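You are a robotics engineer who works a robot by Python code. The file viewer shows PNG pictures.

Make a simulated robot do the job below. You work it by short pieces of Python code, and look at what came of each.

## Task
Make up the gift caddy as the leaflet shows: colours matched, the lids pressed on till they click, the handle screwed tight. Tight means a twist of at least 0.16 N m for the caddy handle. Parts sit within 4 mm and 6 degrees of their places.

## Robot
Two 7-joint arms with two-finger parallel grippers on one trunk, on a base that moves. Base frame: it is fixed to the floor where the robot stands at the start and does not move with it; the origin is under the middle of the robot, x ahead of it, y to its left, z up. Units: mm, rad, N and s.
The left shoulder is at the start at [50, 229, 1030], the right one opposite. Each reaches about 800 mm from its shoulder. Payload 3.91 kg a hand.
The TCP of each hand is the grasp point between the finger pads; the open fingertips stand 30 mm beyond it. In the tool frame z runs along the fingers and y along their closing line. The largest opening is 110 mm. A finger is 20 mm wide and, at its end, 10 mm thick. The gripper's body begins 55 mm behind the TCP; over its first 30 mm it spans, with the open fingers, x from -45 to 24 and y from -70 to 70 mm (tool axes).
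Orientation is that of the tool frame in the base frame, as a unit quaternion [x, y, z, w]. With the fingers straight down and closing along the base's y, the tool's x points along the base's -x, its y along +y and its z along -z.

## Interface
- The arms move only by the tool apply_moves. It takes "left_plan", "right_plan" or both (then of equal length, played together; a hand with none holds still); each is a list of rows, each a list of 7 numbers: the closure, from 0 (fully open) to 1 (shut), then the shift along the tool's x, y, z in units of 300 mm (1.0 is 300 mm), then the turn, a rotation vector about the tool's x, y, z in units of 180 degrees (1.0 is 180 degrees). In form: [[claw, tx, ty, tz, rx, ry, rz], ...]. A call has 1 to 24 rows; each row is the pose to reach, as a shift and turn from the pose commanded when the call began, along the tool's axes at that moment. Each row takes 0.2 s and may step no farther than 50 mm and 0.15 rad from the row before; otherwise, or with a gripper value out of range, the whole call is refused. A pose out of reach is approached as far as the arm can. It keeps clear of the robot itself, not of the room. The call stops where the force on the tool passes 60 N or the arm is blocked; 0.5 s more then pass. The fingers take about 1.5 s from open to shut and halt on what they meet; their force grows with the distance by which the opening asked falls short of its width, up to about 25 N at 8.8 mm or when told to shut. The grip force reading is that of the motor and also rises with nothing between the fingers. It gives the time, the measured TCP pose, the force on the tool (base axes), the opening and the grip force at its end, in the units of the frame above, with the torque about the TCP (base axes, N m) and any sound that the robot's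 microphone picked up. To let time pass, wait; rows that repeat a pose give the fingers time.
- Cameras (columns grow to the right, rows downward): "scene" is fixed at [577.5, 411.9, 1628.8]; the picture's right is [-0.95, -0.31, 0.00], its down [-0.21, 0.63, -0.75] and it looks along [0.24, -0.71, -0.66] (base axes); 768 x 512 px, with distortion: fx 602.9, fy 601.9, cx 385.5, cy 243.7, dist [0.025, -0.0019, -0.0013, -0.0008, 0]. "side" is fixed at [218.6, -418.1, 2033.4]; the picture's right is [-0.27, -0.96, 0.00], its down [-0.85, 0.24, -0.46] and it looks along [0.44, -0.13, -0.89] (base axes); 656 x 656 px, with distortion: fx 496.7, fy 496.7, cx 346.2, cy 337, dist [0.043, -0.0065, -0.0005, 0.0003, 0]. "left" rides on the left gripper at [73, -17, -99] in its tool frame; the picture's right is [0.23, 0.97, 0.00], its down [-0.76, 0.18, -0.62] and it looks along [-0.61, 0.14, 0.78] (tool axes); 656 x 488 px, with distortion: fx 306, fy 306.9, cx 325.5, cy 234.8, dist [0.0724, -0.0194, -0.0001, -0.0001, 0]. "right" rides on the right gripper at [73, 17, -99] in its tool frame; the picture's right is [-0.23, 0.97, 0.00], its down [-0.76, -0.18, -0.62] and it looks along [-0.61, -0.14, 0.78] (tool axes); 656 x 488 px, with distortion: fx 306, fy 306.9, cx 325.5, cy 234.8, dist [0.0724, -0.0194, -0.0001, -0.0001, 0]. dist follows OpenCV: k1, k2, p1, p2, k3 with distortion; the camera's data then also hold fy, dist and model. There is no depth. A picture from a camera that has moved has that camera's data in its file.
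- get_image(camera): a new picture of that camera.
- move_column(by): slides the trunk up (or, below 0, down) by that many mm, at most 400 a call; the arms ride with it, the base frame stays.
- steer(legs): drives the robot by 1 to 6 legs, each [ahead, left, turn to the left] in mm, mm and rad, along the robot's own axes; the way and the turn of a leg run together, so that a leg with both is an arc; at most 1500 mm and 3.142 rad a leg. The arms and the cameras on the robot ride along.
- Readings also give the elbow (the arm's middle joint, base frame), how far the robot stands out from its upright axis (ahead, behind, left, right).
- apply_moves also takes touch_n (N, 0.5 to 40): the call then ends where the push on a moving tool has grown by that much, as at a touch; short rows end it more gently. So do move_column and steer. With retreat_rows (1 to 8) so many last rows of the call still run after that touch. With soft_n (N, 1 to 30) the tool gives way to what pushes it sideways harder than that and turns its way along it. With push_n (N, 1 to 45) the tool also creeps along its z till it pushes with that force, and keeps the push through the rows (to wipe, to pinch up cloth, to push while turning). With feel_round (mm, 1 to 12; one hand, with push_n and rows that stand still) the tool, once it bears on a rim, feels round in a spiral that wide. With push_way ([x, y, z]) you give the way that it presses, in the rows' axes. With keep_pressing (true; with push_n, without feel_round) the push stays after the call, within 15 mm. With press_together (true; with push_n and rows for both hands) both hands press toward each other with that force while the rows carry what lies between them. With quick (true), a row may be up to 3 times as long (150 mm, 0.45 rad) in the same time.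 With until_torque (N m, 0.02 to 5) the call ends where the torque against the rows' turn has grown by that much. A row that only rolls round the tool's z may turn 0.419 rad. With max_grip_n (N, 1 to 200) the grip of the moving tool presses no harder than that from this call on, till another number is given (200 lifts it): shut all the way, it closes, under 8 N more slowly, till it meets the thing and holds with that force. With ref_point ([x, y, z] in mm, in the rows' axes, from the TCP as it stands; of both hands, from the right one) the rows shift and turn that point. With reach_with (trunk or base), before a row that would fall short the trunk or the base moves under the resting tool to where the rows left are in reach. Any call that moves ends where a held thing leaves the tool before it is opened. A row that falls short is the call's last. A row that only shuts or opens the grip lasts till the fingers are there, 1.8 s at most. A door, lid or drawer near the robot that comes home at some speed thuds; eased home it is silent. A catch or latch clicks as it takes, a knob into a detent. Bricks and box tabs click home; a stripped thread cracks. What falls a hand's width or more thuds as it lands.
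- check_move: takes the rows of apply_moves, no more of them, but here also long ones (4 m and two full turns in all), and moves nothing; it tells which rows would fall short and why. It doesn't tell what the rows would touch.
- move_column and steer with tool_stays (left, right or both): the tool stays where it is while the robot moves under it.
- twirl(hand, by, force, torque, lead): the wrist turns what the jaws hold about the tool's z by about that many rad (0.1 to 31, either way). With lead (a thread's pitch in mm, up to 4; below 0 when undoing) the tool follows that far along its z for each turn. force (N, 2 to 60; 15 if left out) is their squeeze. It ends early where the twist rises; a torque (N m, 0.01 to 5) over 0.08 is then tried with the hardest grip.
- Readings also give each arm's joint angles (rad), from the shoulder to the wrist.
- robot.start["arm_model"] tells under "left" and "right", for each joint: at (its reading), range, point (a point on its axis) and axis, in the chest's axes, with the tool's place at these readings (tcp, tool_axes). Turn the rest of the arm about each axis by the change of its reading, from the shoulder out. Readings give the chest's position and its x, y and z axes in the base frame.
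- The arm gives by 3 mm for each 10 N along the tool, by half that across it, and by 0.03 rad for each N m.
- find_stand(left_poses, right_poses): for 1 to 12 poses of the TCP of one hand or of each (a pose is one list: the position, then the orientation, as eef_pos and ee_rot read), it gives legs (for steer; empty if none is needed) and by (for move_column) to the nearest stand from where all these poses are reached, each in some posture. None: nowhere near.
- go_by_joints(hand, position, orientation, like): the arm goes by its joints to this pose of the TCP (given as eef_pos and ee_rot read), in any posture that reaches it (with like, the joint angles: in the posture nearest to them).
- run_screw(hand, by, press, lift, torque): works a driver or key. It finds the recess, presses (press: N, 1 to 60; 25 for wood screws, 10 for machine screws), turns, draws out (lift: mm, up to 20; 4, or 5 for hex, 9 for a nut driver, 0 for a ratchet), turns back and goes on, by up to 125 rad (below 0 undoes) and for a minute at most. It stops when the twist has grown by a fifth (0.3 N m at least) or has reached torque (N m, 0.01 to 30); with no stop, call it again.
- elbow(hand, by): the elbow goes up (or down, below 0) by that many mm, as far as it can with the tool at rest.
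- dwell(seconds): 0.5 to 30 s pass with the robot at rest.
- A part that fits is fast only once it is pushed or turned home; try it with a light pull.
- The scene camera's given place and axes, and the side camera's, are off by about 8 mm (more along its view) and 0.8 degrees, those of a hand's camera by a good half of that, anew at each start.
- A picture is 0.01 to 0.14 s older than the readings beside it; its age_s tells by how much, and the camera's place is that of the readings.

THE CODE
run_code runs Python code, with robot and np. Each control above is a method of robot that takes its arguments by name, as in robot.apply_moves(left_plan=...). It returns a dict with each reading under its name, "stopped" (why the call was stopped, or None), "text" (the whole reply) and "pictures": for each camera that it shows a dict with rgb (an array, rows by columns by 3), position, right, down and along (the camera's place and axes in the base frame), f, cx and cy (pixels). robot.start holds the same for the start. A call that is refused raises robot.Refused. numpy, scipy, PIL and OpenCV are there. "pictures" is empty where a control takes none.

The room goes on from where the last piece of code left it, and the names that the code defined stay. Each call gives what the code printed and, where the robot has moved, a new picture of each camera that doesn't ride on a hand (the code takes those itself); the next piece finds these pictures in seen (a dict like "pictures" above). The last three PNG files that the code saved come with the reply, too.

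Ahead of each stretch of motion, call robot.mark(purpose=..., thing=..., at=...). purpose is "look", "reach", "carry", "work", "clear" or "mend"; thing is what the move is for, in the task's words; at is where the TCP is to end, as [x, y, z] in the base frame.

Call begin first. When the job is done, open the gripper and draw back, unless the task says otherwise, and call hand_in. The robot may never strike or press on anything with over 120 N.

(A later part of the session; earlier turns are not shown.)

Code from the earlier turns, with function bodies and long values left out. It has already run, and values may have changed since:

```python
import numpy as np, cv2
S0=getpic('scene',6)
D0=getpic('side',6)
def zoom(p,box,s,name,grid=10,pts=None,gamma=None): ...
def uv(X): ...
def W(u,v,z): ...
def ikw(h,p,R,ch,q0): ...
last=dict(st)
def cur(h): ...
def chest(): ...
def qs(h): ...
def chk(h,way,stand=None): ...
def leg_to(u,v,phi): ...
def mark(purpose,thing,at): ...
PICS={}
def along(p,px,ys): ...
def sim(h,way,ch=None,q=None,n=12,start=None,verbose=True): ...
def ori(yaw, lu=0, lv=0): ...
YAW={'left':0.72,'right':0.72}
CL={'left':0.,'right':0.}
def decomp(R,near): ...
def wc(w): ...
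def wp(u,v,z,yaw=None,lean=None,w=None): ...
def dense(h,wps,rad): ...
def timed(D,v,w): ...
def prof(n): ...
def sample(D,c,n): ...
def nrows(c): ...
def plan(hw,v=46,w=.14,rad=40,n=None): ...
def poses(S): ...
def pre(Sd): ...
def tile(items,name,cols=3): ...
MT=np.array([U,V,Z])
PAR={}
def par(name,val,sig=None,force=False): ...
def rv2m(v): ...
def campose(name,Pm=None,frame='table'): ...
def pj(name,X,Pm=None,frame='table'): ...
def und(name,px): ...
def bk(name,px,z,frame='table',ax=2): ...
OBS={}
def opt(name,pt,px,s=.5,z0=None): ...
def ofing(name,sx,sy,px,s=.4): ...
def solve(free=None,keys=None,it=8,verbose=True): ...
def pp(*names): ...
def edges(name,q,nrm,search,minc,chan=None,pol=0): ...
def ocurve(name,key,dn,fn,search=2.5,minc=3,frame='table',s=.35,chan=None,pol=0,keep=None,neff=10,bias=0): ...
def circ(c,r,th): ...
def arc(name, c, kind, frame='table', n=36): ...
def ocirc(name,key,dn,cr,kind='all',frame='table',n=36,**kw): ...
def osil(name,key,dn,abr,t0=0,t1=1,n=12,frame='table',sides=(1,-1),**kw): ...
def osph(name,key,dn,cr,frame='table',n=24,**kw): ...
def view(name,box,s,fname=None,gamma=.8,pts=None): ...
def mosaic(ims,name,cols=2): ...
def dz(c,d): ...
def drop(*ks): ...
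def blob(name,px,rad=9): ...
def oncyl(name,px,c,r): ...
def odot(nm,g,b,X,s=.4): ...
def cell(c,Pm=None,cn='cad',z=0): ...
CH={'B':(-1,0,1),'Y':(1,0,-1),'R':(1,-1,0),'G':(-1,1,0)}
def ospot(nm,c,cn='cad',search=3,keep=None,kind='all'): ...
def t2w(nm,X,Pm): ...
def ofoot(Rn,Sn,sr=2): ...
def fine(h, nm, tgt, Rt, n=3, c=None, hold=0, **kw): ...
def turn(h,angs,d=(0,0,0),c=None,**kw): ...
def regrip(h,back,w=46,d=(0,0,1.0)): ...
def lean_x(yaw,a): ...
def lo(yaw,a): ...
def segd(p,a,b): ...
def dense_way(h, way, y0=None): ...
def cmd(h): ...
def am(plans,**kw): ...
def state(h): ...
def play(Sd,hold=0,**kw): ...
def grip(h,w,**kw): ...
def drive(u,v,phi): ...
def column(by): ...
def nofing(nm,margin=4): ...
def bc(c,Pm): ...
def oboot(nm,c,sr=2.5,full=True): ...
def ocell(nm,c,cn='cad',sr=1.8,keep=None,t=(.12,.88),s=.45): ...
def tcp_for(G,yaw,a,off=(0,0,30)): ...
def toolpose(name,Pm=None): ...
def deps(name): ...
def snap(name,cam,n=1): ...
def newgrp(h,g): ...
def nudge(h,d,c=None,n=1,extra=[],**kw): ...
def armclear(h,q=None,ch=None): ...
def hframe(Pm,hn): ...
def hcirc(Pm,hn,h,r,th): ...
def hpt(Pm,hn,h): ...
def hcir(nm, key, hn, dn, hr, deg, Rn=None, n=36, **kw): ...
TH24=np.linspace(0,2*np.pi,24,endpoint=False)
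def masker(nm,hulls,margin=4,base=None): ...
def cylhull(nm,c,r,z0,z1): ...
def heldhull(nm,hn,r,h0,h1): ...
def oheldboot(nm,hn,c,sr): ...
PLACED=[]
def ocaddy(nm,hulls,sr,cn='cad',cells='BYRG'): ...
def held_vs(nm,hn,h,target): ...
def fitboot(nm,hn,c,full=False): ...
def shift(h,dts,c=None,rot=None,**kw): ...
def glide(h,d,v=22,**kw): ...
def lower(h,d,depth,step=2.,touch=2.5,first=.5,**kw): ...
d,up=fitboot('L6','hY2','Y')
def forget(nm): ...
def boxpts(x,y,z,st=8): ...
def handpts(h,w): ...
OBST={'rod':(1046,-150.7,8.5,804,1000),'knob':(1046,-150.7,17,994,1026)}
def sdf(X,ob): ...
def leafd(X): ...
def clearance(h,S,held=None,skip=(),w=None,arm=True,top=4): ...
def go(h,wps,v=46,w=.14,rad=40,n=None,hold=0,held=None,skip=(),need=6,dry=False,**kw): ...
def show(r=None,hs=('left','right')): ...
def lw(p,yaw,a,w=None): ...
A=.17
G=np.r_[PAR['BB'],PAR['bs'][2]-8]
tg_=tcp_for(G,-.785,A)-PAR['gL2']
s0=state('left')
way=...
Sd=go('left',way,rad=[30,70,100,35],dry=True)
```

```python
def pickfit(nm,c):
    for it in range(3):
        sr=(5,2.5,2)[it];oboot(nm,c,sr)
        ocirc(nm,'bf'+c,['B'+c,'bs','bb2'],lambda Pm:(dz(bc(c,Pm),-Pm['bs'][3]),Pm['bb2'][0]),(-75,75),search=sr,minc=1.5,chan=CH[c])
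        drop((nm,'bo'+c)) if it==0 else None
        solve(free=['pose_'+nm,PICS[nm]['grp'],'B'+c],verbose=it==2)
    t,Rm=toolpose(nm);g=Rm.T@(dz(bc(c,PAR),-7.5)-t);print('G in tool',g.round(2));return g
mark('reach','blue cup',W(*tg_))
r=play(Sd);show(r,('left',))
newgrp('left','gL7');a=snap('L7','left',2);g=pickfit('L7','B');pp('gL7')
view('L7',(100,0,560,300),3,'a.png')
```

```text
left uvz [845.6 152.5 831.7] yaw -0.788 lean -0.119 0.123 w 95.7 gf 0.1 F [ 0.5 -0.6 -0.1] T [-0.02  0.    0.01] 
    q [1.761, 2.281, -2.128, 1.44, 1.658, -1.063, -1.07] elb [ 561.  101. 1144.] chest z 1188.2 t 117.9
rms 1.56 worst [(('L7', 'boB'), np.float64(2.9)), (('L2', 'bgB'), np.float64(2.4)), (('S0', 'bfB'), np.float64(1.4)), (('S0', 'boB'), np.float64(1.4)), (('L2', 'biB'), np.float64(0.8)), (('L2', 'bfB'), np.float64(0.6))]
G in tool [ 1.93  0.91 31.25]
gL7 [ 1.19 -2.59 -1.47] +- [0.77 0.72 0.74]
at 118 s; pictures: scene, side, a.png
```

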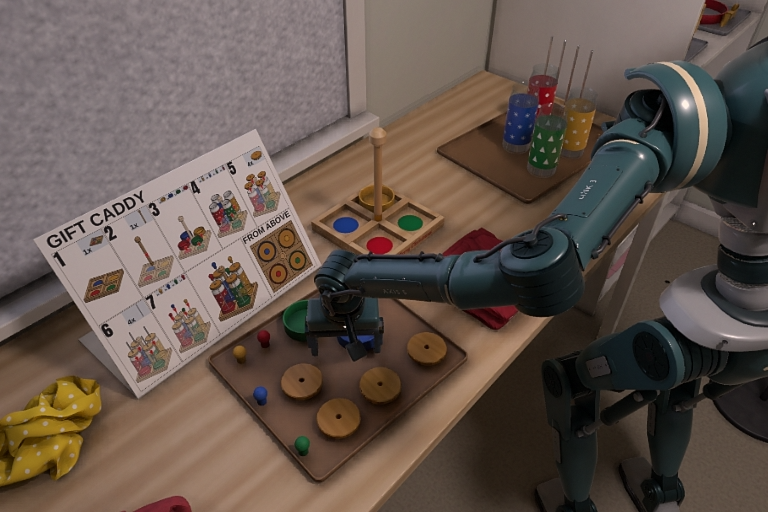

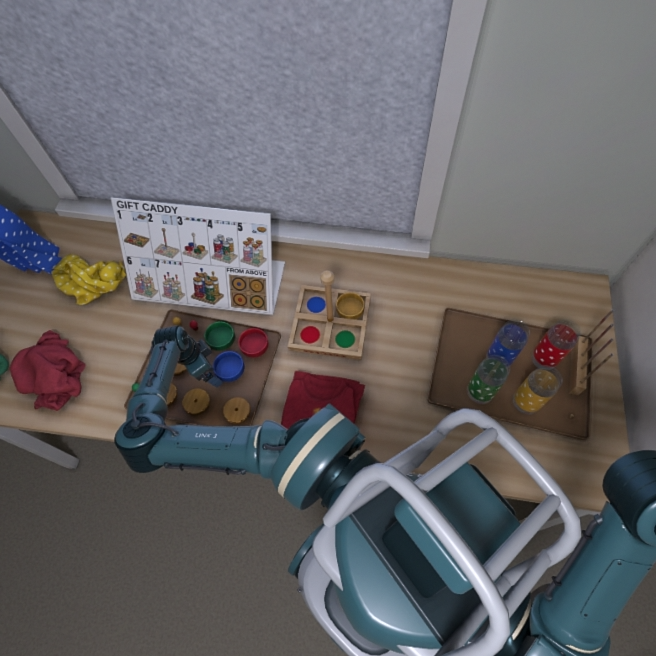

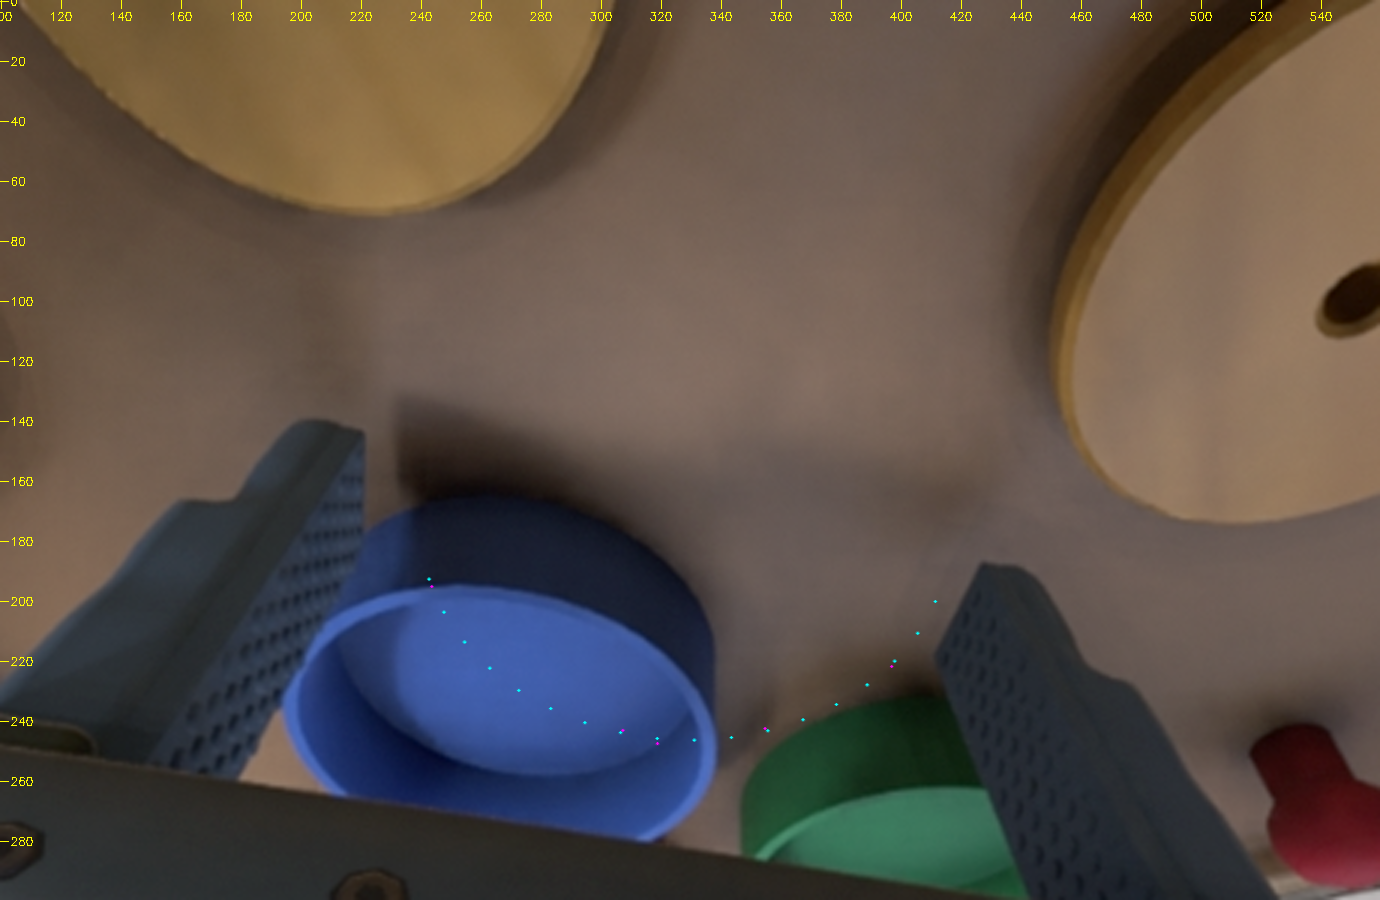

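```python
print(Sd['left'][-8:].round(2));print(r['text'])
forget('L7');PAR['gL7'][:]=PAR['gL2'];PAR['pose_L7'][:]=0
snap('D7','side',2);snap('SL7','scene',2)
print(bk('D7',(228.7,365.3),807),bk('L7',[(194.5,234),(338,250),(255,194.5)],807))
dif=lambda a,b:np.clip(np.abs(a['rgb'].astype(int)-b['rgb'])*3,0,255).astype(np.uint8)
mosaic([zoom(PICS['D7'],(115,295,295,445),4,None),zoom(dif(PICS['D7'],D0),(115,295,295,445),4,None),zoom(PICS['SL7'],(200,260,475,490),2.6,None),zoom(dif(PICS['SL7'],S0),(200,260,475,490),2.6,None)],'a.png')
```

```text
[[854.98 -29.41 932.11  -0.15  -0.17   0.02   0.14]
 [853.06   8.91 925.29  -0.28  -0.16   0.04   0.13]
 [851.15  47.23 918.48  -0.42  -0.15   0.06   0.13]
 [849.24  85.55 911.66  -0.55  -0.14   0.08   0.13]
 [847.32 123.88 904.53  -0.69  -0.13   0.1    0.13]
 [845.93 151.7  874.34  -0.78  -0.12   0.12   0.13]
 [845.9  152.44 843.15  -0.78  -0.12   0.12   0.13]
 [845.9  152.44 829.77  -0.78  -0.12   0.12   0.13]]
time_s: 117.9
left_eef_pos: [836.5, -196.4, 831.7]
left_ee_rot: [0.561, 0.823, -0.049, 0.07]
left_contact_force: [0.2, -0.7, -0.1]
left_wrist_torque: [-0.02, 0.01, 0.01]
left_width: 95.7
left_finger_force: 0.1
left_joint angles: [1.761, 2.281, -2.128, 1.44, 1.658, -1.063, -1.07]
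left_elbow: [555.0, -130.8, 1143.8]
right_eef_pos: [77.7, -1016.7, 1111.5]
right_ee_rot: [-0.138, 0.99, 0.002, 0.0]
right_contact_force: [-0.5, 0.0, -0.1]
right_wrist_torque: [-0.04, 0.02, -0.02]
right_width: 99.8
right_finger_force: 0.1
right_joint angles: [2.527, -0.276, 2.192, 1.993, 0.742, 1.091, 0.677]
right_elbow: [224.2, -786.4, 1426.5]
left joints allow a turn about the tool's z of: [1.92, -4.538]
trunk travel left (down, up): [-410.0, 93.0]
robot x, y, heading: [230.2, -500.5, -0.994]
stands out: [411.0, 295.0, 742.0, 501.0]
chest position: [229.7, -503.7, 1188.2]
chest axes: [[0.5481, -0.8364, 0.0], [0.8364, 0.5481, 0.0001], [-0.0001, -0.0001, 1.0]]
stops so far: 1
[864.68500716  96.48810811 807.        ] [[839.25437703  71.80664246 807.        ]
 [890.31014867 132.48925022 807.        ]
 [834.79352609 119.39782765 807.        ]]
at 118 s; pictures: a.png
```

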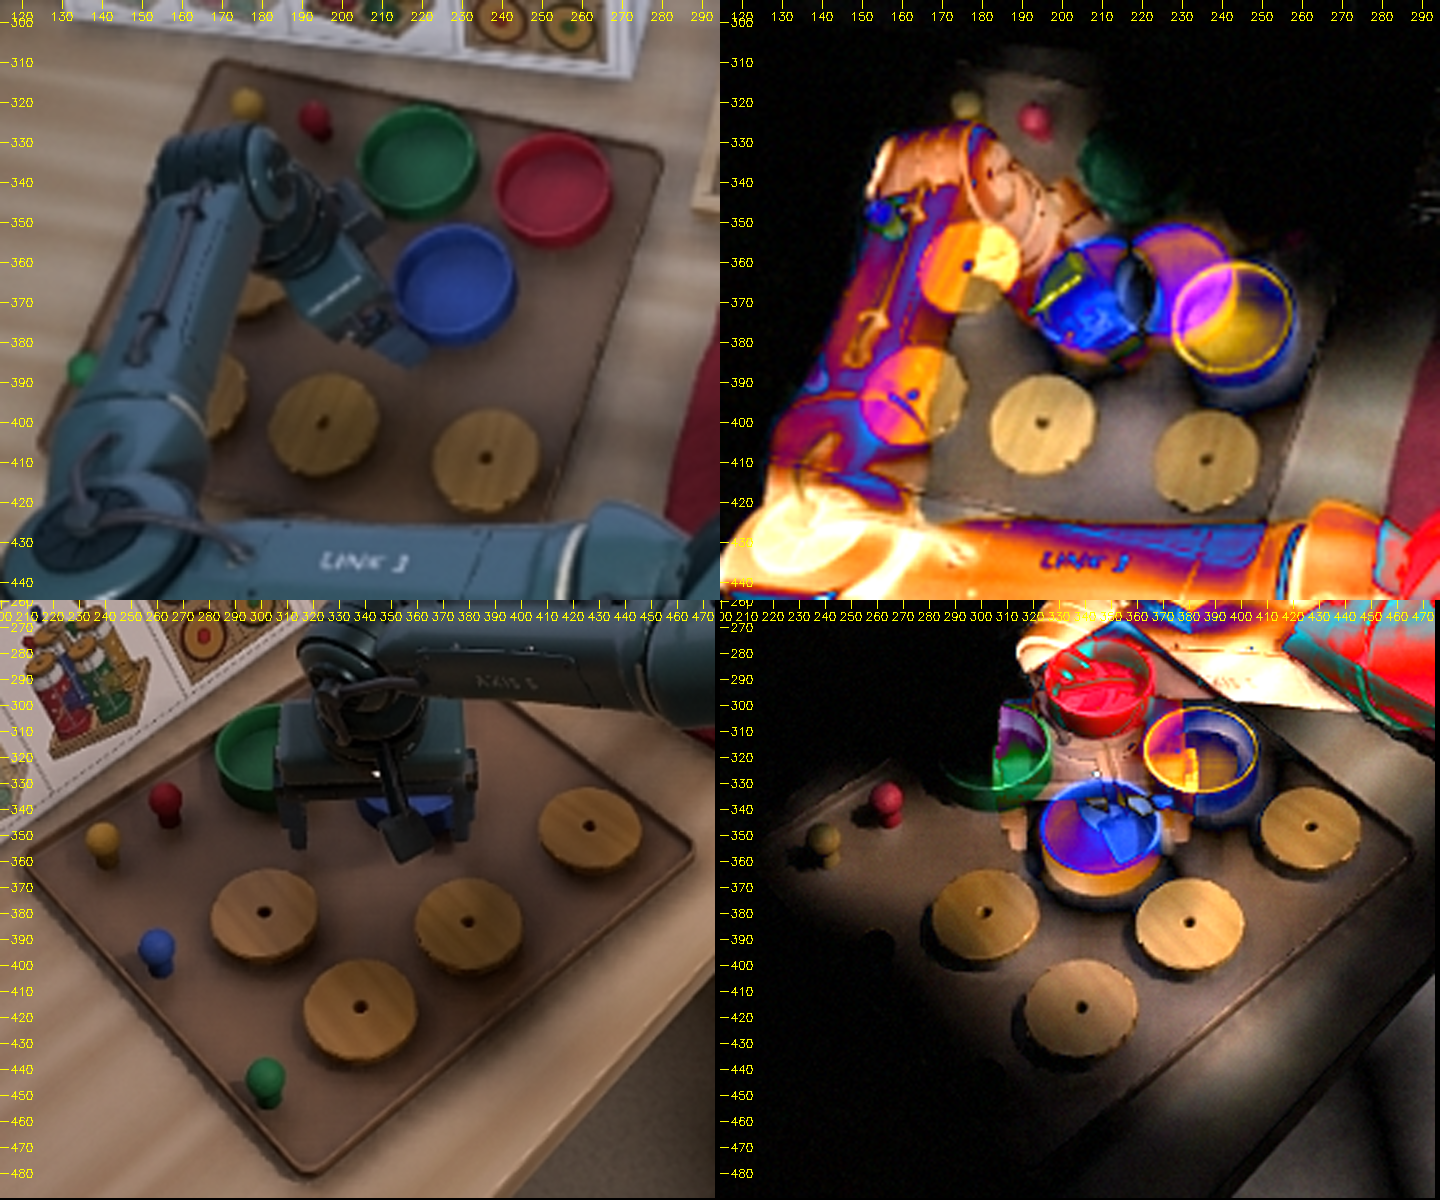

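```python
for k in[k for k in OBS if 'BB' in OBS[k][0]]: drop(k)
par('BB',[866,98],None,True)
par('lids',[36,6],[3,3])
for it in range(3):
    sr=(6,3,2)[it];oboot('L7','B',sr);oboot('L7','G',sr);oboot('D7','B',2,False);drop(('L7','boB'),('L7','boG'))
    ocirc('L7','bfB',['BB','bs','bb2'],lambda Pm:(dz(bc('B',Pm),-Pm['bs'][3]),Pm['bb2'][0]),(-45,75),search=sr,minc=1.5,chan=CH['B'],keep=nofing('L7'))
    opt('L7','lid4',(550,99.5),1.)
    solve(free=['pose_L7','gL7','BB'],verbose=it==2)
pp('BB','gL7');view('L7',(100,60,560,300),3,'a.png')
# planner with per-waypoint speed: 'v' on a waypoint limits the speed on the way to it
def wp(u,v,z,yaw=None,lean=None,w=None,s=None): return dict(p=(u,v,z),yaw=yaw,lean=lean,w=w,s=s)
def lw(p,yaw,a,w=None,s=None): return wp(*p,yaw=yaw,lean=lean_x(yaw,a),w=w,s=s)
def timed2(h,wps,v,w,rad,acc=14):
    D=dense(h,wps,rad);d=np.r_[0,np.cumsum(np.linalg.norm(np.diff(D[:,:3],axis=0),axis=1)+1e-6)]
    n=int(d[-1]/1.5)+20;x=np.linspace(0,d[-1],n);D=np.array([np.interp(x,d,D[:,j]) for j in range(7)]).T;ds=x[1]
    vm=np.full(n,float(v));Pw=np.vstack([D[0,:3]]+[q['p'] for q in wps]);idx=[0]
    for q in Pw[1:-1]: idx.append(idx[-1]+int(np.linalg.norm(D[idx[-1]:,:3]-q,axis=1).argmin()))
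    idx.append(n-1)
    for q,a,b in zip(wps,idx[:-1],idx[1:]):
        if q['s']: vm[a:b+1]=np.minimum(vm[a:b+1],q['s'])
    dr=np.linalg.norm(np.gradient(D[:,3:6],axis=0),axis=1)/ds;vm=np.minimum(vm,w/np.maximum(dr,1e-9))
    tn=np.gradient(D[:,:3],axis=0)/ds;ku=np.linalg.norm(np.gradient(tn,axis=0),axis=1)/ds;vm=np.minimum(vm,np.maximum(np.sqrt(1.3*acc/np.maximum(ku,1e-9)),7))
    vm[0]=min(vm[0],5);vm[-1]=min(vm[-1],3)
    for i in range(1,n): vm[i]=min(vm[i],np.sqrt(vm[i-1]**2+2*acc*1.3*ds))
    for i in range(n-2,-1,-1): vm[i]=min(vm[i],np.sqrt(vm[i+1]**2+2*acc*ds))
    return D,np.r_[0,np.cumsum(2*ds/(vm[1:]+vm[:-1]))]
def plan(hw,v=46,w=.14,rad=40,n=None):
    R_={h:timed2(h,x,v,w,rad[h] if isinstance(rad,dict) else rad) for h,x in hw.items()};n=max([int(np.ceil(c[-1])) for D,c in R_.values()]+[n or 1])
    return {h:np.array([np.interp(np.arange(1,n+1)/n*c[-1],c,D[:,j]) for j in range(7)]).T for h,(D,c) in R_.items()}
G=np.r_[PAR['BB'],PAR['bs'][2]-7.5];tg_=tcp_for(G,-.55,A)-PAR['gL7'];s0=state('left')
Sd=go('left',[lw(dz(s0[:3],20),-.785,A),lw(dz(tg_,22),-.55,A),lw(tg_,-.55,A,96,s=10)],rad=14,dry=True);print(Sd['left'].round(2))
```

```text
rms 0.79 worst [(('D7', 'boB'), np.float64(1.4)), (('L7', 'lid4'), np.float64(1.1)), (('L7', 'bfB'), np.float64(0.7)), (('L7', 'biB'), np.float64(0.5)), (('L7', 'bnB'), np.float64(0.2)), (('L7', 'bnG'), np.float64(0.2))]
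BB [868.43 100.28] +- [0.21 0.25]
gL7 [ 1.    0.3  -2.27] +- [0.61 0.59 0.59]
  clear [('leaflet', (147.0, 'tip', 5)), ('rod', (262.1, 'conn', 4)), ('knob', (265.2, 'conn', 4)), ('sill', (358.1, 'body', 5))]
  rows 6
[[845.9  152.2  842.83  -0.78  -0.12   0.12   0.13]
 [849.53 141.74 850.85  -0.73  -0.13   0.11   0.13]
 [857.8  117.92 852.34  -0.62  -0.14   0.1    0.13]
 [862.46 104.5  848.81  -0.56  -0.14   0.09   0.13]
 [863.11 102.63 839.35  -0.55  -0.14   0.09   0.13]
 [863.11 102.63 831.22  -0.55  -0.14   0.09   0.13]]
at 118 s; pictures: scene, side, a.png
```

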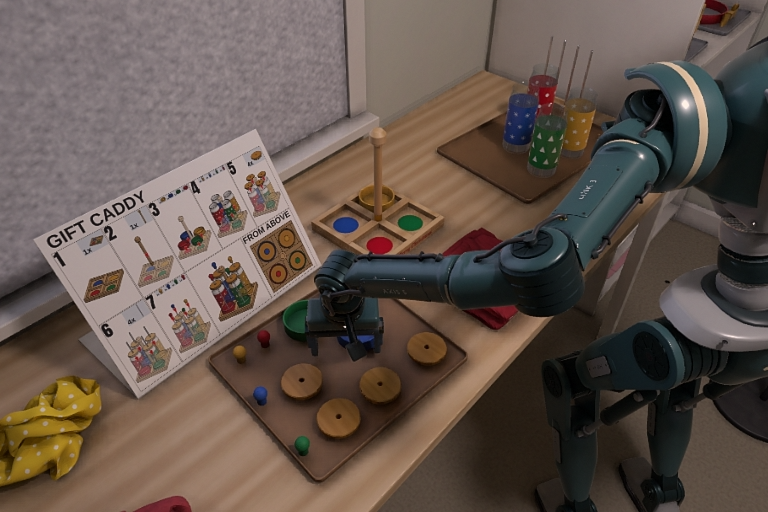

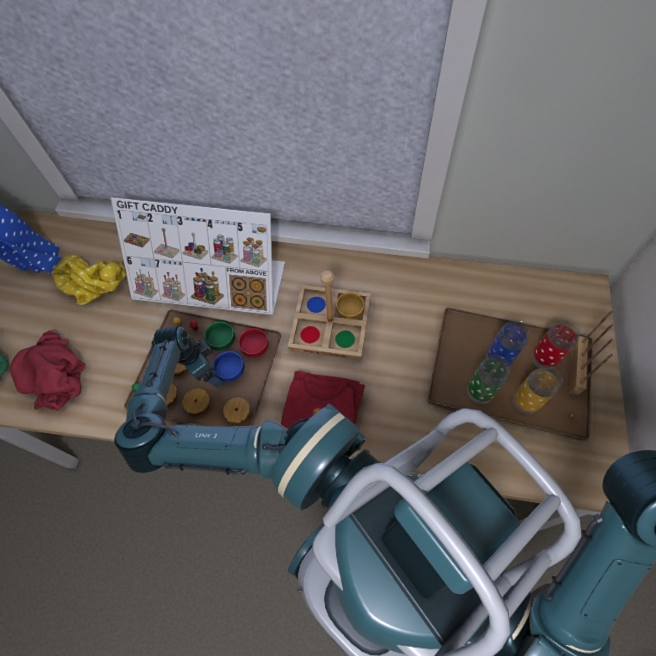

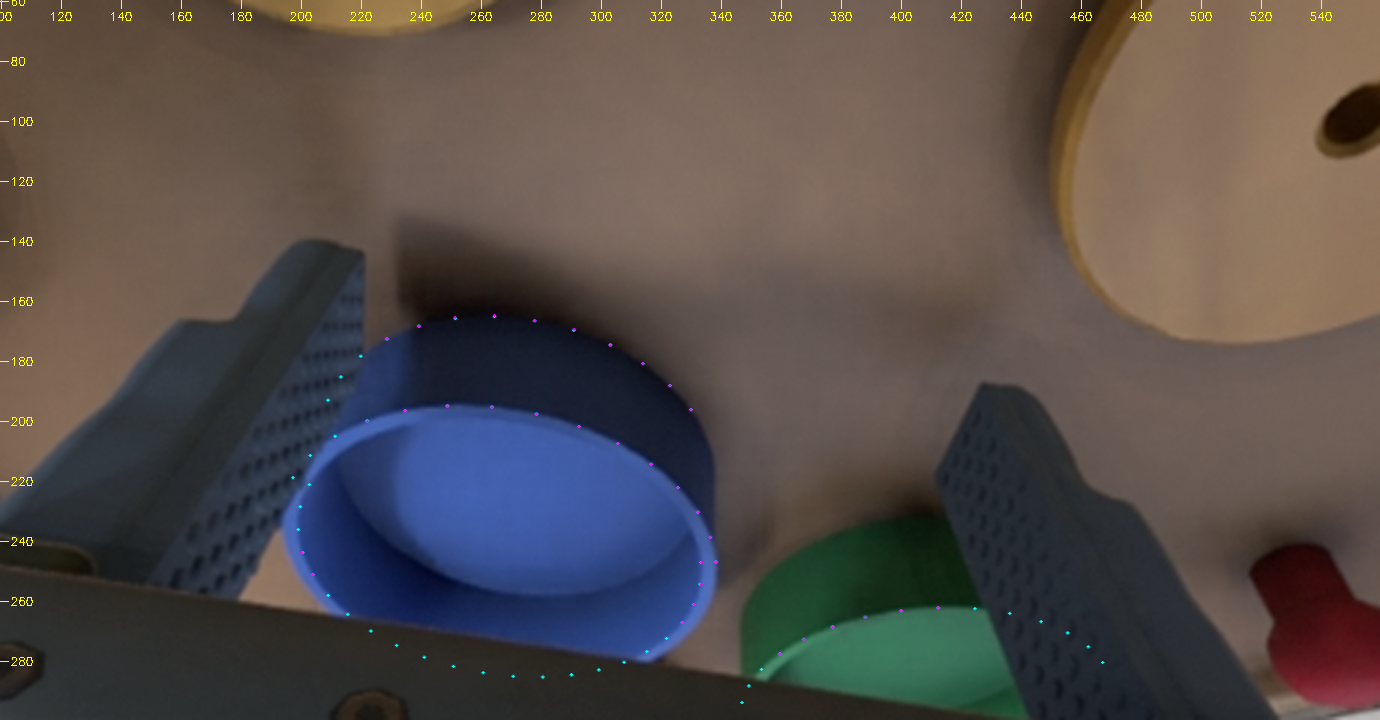

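```python
mark('mend','blue cup',W(*tg_))
r=go('left',[lw(dz(s0[:3],20),-.785,A),lw(dz(tg_,22),-.55,A),lw(tg_,-.55,A,96,s=8)],rad=14,v=20)
a=snap('L8','left',2);g=pickfit('L8','B')
view('L8',(100,40,560,300),3,'a.png')
```

```text
clear [('leaflet', (147.0, 'tip', 6)), ('rod', (262.1, 'conn', 5)), ('knob', (264.6, 'conn', 4)), ('sill', (358.1, 'body', 6))]
  rows 7
left uvz [862.4 101.5 832.2] yaw -0.553 lean -0.148 0.085 w 95.7 gf 0.0 F [ 0.  -0.3 -1.1] T [ 0.   -0.03 -0.01] 
    q [1.696, 2.251, -2.138, 1.634, 1.552, -0.963, -0.59] elb [ 568.  102. 1156.] chest z 1188.2 t 119.6
rms 0.69 worst [(('D7', 'boB'), np.float64(1.4)), (('L7', 'lid4'), np.float64(0.9)), (('L8', 'bfB'), np.float64(0.9)), (('L7', 'bfB'), np.float64(0.7)), (('L7', 'biB'), np.float64(0.6)), (('L8', 'boB'), np.float64(0.5))]
G in tool [-0.28  0.11 31.3 ]
at 120 s; pictures: scene, side, a.png
```

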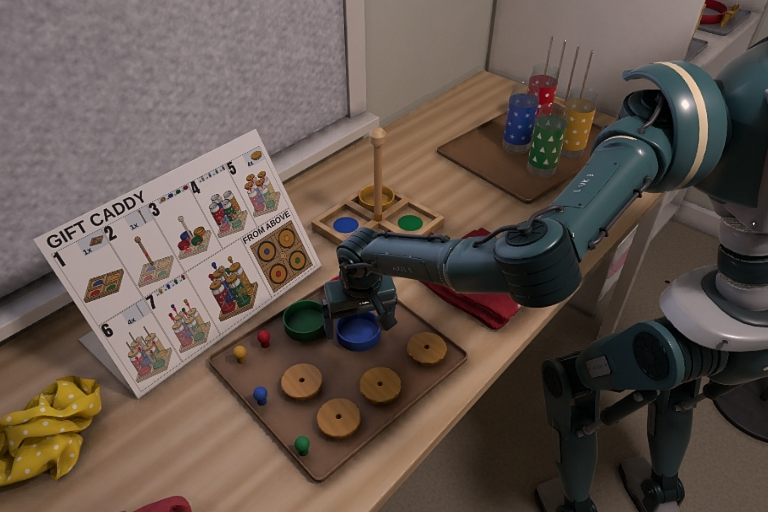

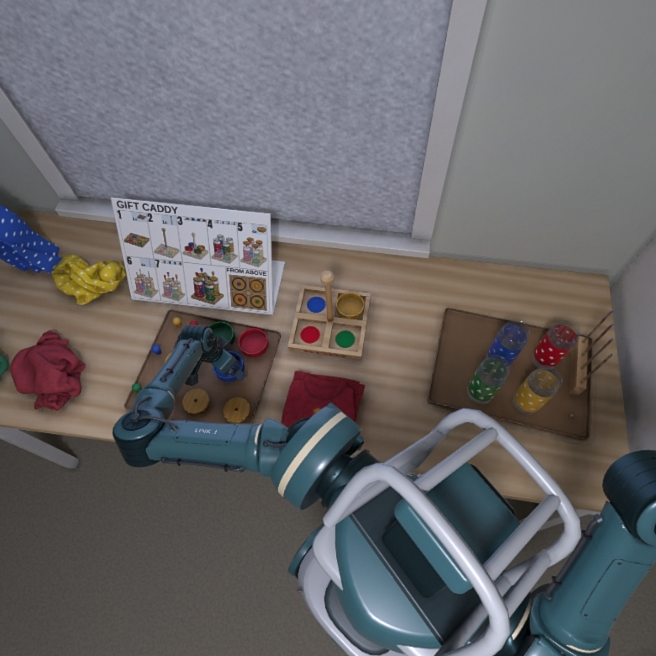

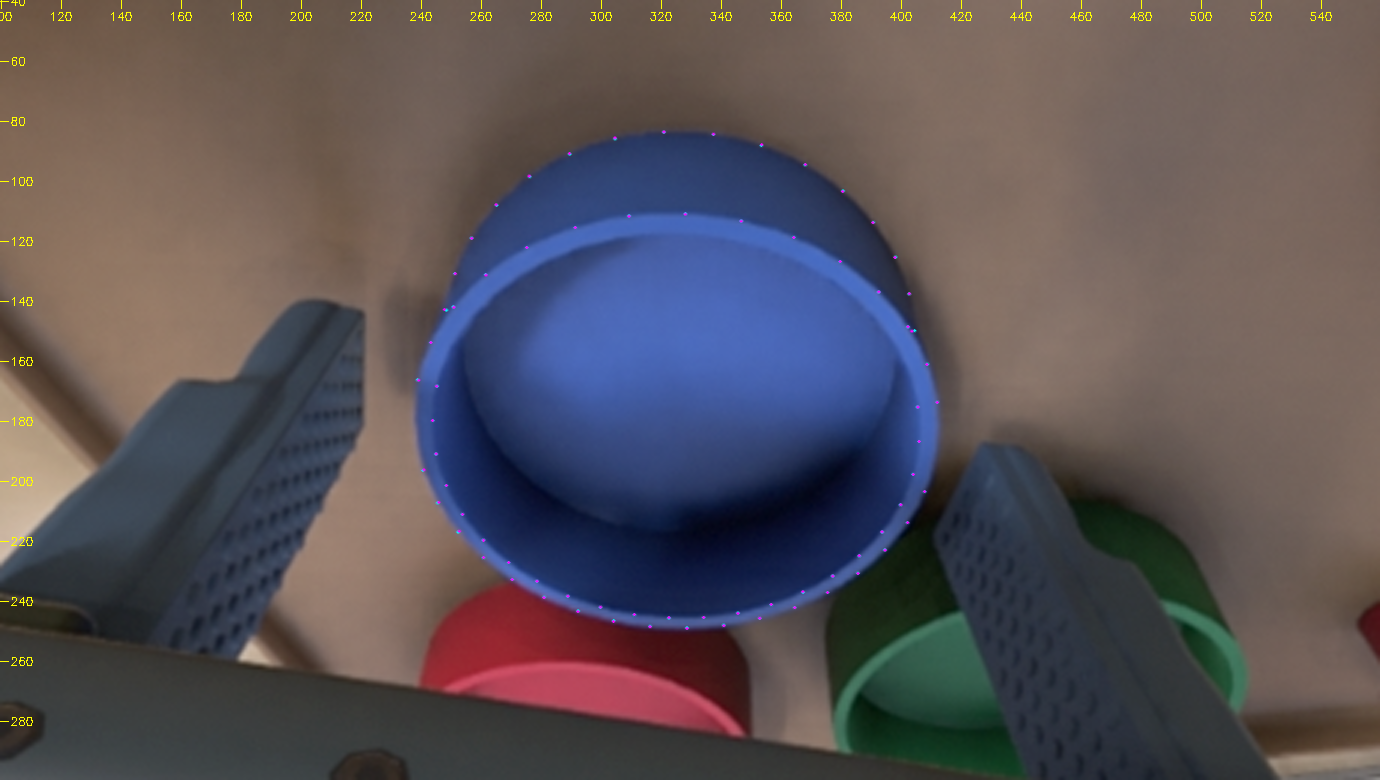

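```python
r=nudge('left',g-[0,0,30],wc(90),extra=[1.0])
def heldcyl(c,up,r,h0,h1):
    up=np.array(up,float);e1=np.cross(up,[0,1,0]);e1/=np.linalg.norm(e1);e2=np.cross(up,e1)
    return np.vstack([np.array(c)+h*up+r*(np.cos(TH24)[:,None]*e1+np.sin(TH24)[:,None]*e2) for h in np.linspace(h0,h1,max(2,int(abs(h1-h0)/20)+1))])
def upt(a): return np.array([-np.sin(a),0,-np.cos(a)])
HB=heldcyl((0,0,30),upt(A),40,-16.5,7.5)
s0=state('left')
for yw in(-2.356,-2.6):
    tg_=tcp_for(dz(cell('B'),16.5+19),yw,A)
    way=[lw(dz(s0[:3],65),-.55,A),lw((980,-30,915),-1.6,A),lw(dz(tg_,45)+[-5,8,0],yw,A),lw(tg_,yw,A,s=14)]
    Sd=go('left',way,rad=[30,80,25],held=HB,dry=True)
```

```text
left uvz [863.  103.5 831. ] yaw -0.553 lean -0.148 0.085 w 78.8 gf 25.1 F [ 0.1 -0.7  0.4] T [ 0.01  0.02 -0.03] 
    q [1.698, 2.251, -2.142, 1.628, 1.553, -0.96, -0.595] elb [ 568.  102. 1156.] chest z 1188.2 t 120.8
  clear [('leaflet', (9.1, 'cam', 17)), ('rod', (22.1, 'held', 19)), ('knob', (26.2, 'conn', 14)), ('sill', (90.1, 'body', 19))]
  rows 20
  clear [('leaflet', (14.7, 'cam', 16)), ('knob', (21.5, 'conn', 16)), ('rod', (22.2, 'held', 20)), ('sill', (75.1, 'cam', 20))]
  rows 21
at 121 s; pictures: scene, side
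```

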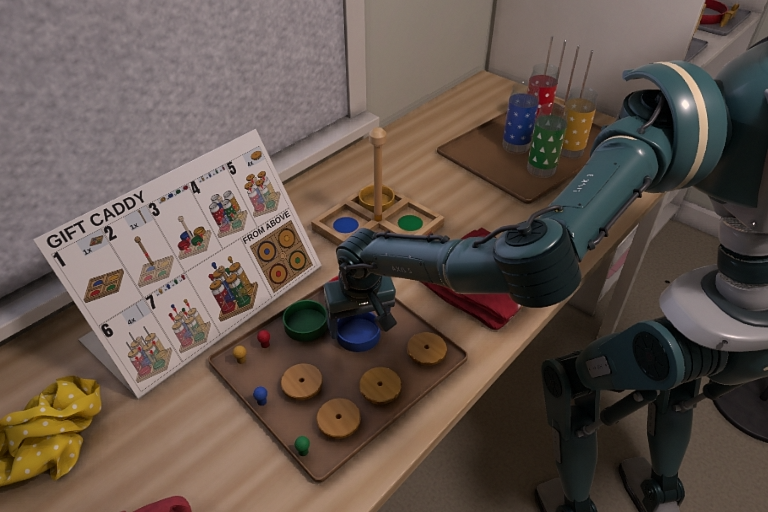

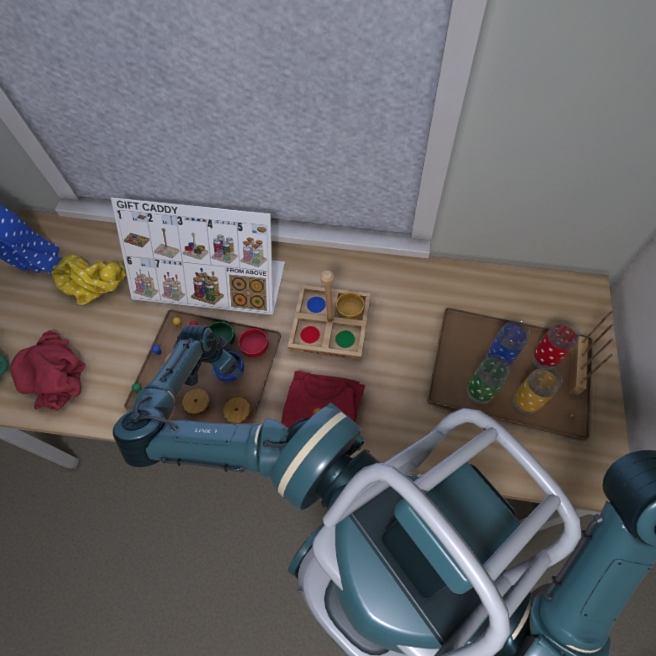

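```python
yw=-2.7;tg_=tcp_for(dz(cell('B'),16.5+19),yw,A)
way=[lw(dz(s0[:3],65),-.55,A),lw((990,-20,905),-2.2,A),lw((1075,-72,895),yw,A),lw(dz(tg_,28)+[0,2,0],yw,A,s=22),lw(tg_,yw,A,s=12)]
mark('carry','blue cup',W(*dz(tg_,-19)))
r=go('left',way,rad=[30,60,20,15],held=HB,need=17)
newgrp('left','gL9');a=snap('L9','left',2);par('hB',np.r_[np.array([0,0,30])+7.5*upt(A),0,A*1000],[3,1,3,10,30]);d,up=fitboot('L9','hB','B');pp('gL9')
view('L9',(100,0,580,280),3,'a.png')
```

```text
clear [('leaflet', (11.0, 'cam', 18)), ('rod', (22.4, 'held', 22)), ('knob', (24.8, 'conn', 19)), ('sill', (69.0, 'cam', 22))]
  rows 23
Traceback (most recent call last):
  File "code61", line 5, in <module>
    r=go('left',way,rad=[30,60,20,15],held=HB,need=17)
  File "code55", line 40, in go
    if not ok or c<need: raise RuntimeError('reach/clearance')
                         ^^^^^^^^^^^^^^^^^^^^^^^^^^^^^^^^^^^^^
RuntimeError: reach/clearance
at 121 s; pictures: scene, side
```

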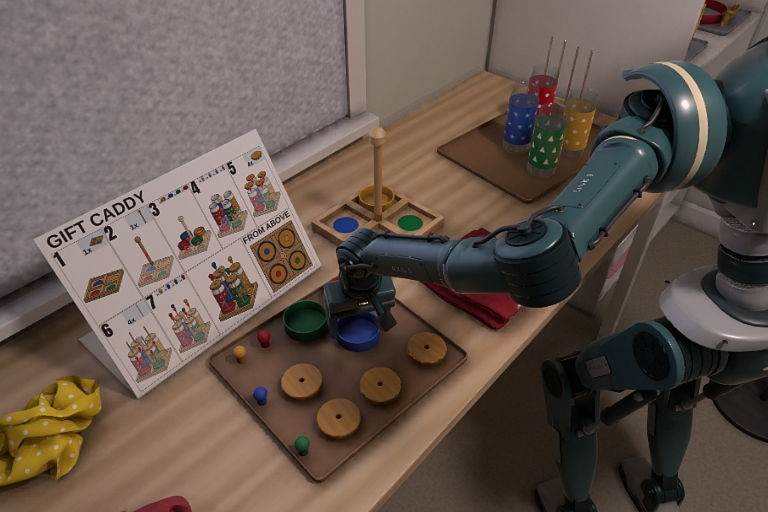

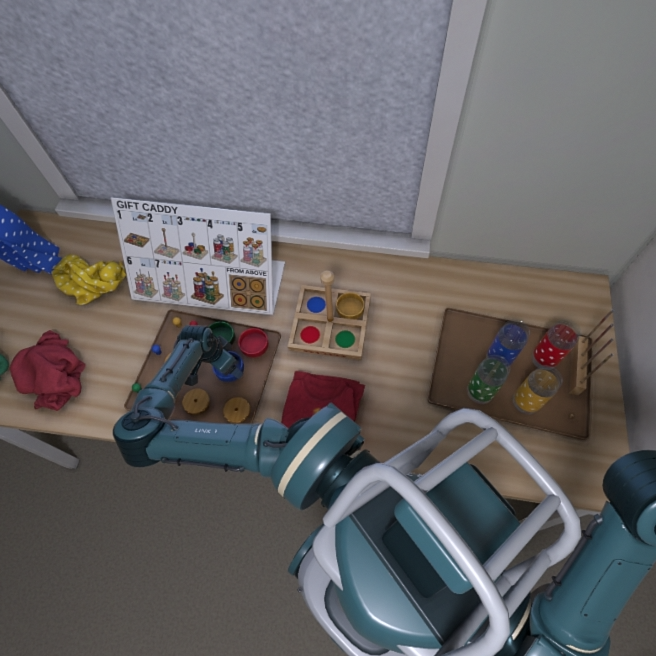

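```python
way=[lw(dz(s0[:3],70),-.55,A),lw((985,-15,990),-1.9,A),lw((1085,-72,1005),yw,A),lw((tg_[0]+3,tg_[1]+4,960),yw,A),lw(dz(tg_,30),yw,A,s=35),lw(tg_,yw,A,s=12)]
mark('carry','blue cup',W(*dz(tg_,-19)))
r=go('left',way,rad=[35,60,25,20,10],held=HB,need=17)
newgrp('left','gL9');a=snap('L9','left',2);par('hB',np.r_[np.array([0,0,30])+7.5*upt(A),0,A*1000],[3,1,3,10,30]);d,up=fitboot('L9','hB','B');pp('gL9')
view('L9',(100,0,580,280),3,'a.png')
```

```text
clear [('rod', (22.4, 'held', 24)), ('knob', (22.5, 'conn', 20)), ('leaflet', (34.6, 'cam', 19)), ('sill', (66.7, 'cam', 19))]
  rows 25
left uvz [1101.6  -97.2  855.5] yaw -2.692 lean 0.153 0.074 w 78.8 gf 25.0 F [-0.   0.8  0.2] T [ 0.02 -0.02 -0.03] 
    q [1.241, 1.124, -1.637, 0.73, 1.854, -1.363, -2.56] elb [ 847.  -58. 1139.] chest z 1191.9 t 126.6
rms 1.65 worst [(('L9', 'hg'), np.float64(4.2)), (('L9', 'wG00'), np.float64(2.6)), (('L9', 'hn'), np.float64(1.0)), (('L9', 'wR10'), np.float64(0.9)), (('L9', 'ho'), np.float64(0.8)), (('L9', 'hb'), np.float64(0.7))]
hB [ -1.22  -0.05  22.85   9.03 166.23] +- [0.05 0.06 0.13 2.26 2.02]
pose_L9 [ 0.15  0.02 -0.03  0.66  0.89  0.2 ] +- [0.56 0.56 0.56 1.01 1.05 0.68]
foot-cell [ 0.87  1.62 18.14] up [ 0.0088 -0.0059  0.9999]
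gL9 [ 0.96  0.1  -0.19] +- [0.56 0.56 0.59]
at 127 s; pictures: scene, side, a.png
```

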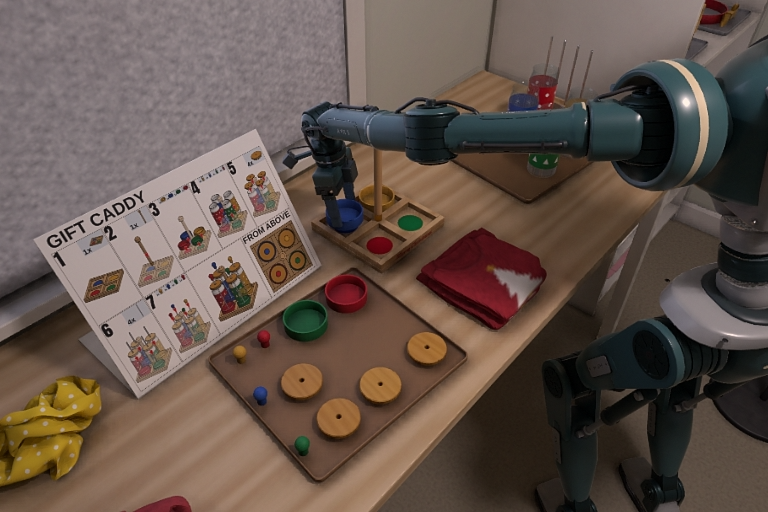

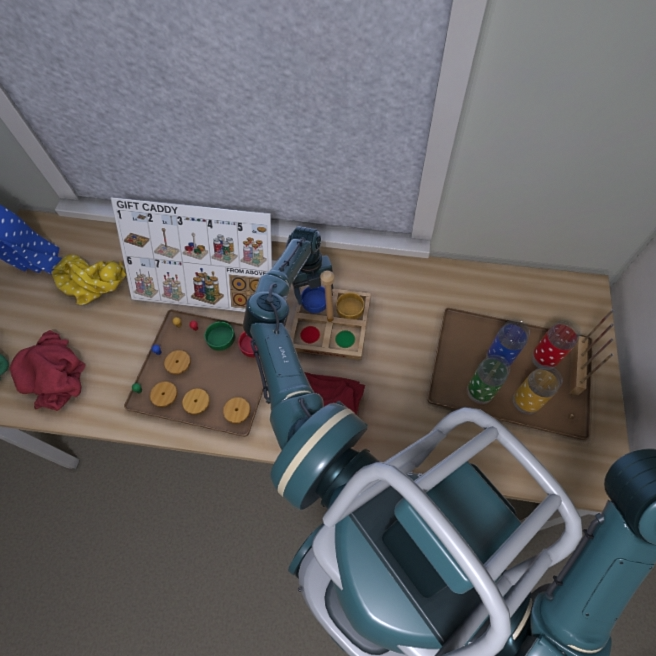

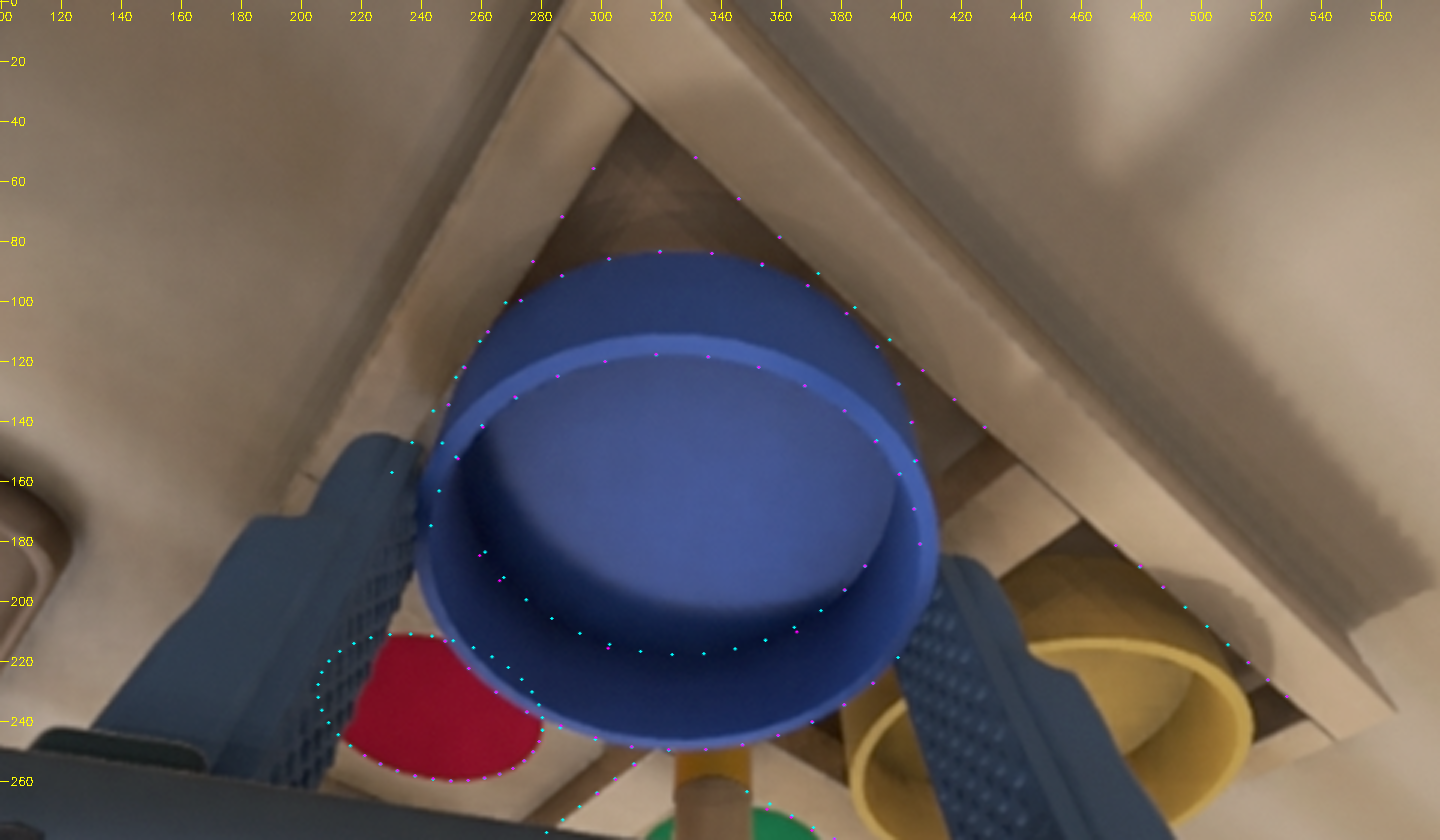

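```python
def prune(nm,lim=2.2,free=None):
    bad=[k for k in OBS if k[0]==nm and np.sqrt(np.mean(np.ravel(OBS[k][1](PAR))**2))>lim];drop(*bad)
    if bad and free: solve(free=free,verbose=False)
    return bad
def fitboot(nm,hn,c,full=False):
    fr=[hn,'pose_'+nm,PICS[nm]['grp']]
    for it in range(3):
        sr=(4,2.5,2)[it];oheldboot(nm,hn,c,sr);ocaddy(nm,[heldhull(nm,hn,40.5,0,-24)],sr);solve(free=fr,verbose=it==2)
    print(prune(nm,2.2,fr));pp(hn);d,up=held_vs(nm,hn,-24,cell(c));print('foot-cell',d.round(2),'up',up.round(4));return d,up
d,up=fitboot('L9','hB','B')
r=lower('left',-d[:2],d[2]+1.5)
a=snap('L10','left',1);par('hB2',PAR['hB'],[.5,.3,.5,5,20]);d,up=fitboot('L10','hB2','B')
view('L10',(180,0,580,280),3,'a.png');forget('L10')
```

```text
rms 1.66 worst [(('L9', 'hg'), np.float64(4.2)), (('L9', 'wG00'), np.float64(2.6)), (('L9', 'hn'), np.float64(1.0)), (('L9', 'wR10'), np.float64(0.9)), (('L9', 'hb'), np.float64(0.7)), (('L9', 'ho'), np.float64(0.6))]
[('L9', 'hg'), ('L9', 'wG00')]
hB [ -1.22  -0.06  22.91   6.25 169.33] +- [0.05 0.06 0.14 2.59 2.07]
foot-cell [ 1.02  1.66 18.29] up [ 0.0042 -0.0041  1.    ]
STOPPED: stopped in row 11 (left hand): the force on the tool changed by as much as was asked; the commanded pose now l
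left uvz [1100.2 -100.5  839.7] yaw -2.692 lean 0.153 0.074 w 78.8 gf 24.8 F [ 0.  -0.8  1.1] T [-0.05 -0.02  0.02] 
    q [1.206, 1.101, -1.637, 0.7, 1.871, -1.335, -2.576] elb [ 851.  -61. 1134.] chest z 1190.6 t 129.4
rms 1.09 worst [(('L10', 'hg'), np.float64(2.9)), (('L10', 'hb'), np.float64(2.1)), (('L10', 'hn'), np.float64(1.1)), (('L9', 'wR10'), np.float64(0.9)), (('L10', 'wR00'), np.float64(0.9)), (('L10', 'ho'), np.float64(0.6))]
[('L10', 'hg')]
hB2 [ -1.29  -0.01  23.2    7.21 169.18] +- [0.05 0.05 0.13 2.36 2.12]
foot-cell [-0.14 -0.26  1.55] up [ 0.003  -0.0052  1.    ]
at 129 s; pictures: scene, side, a.png
```

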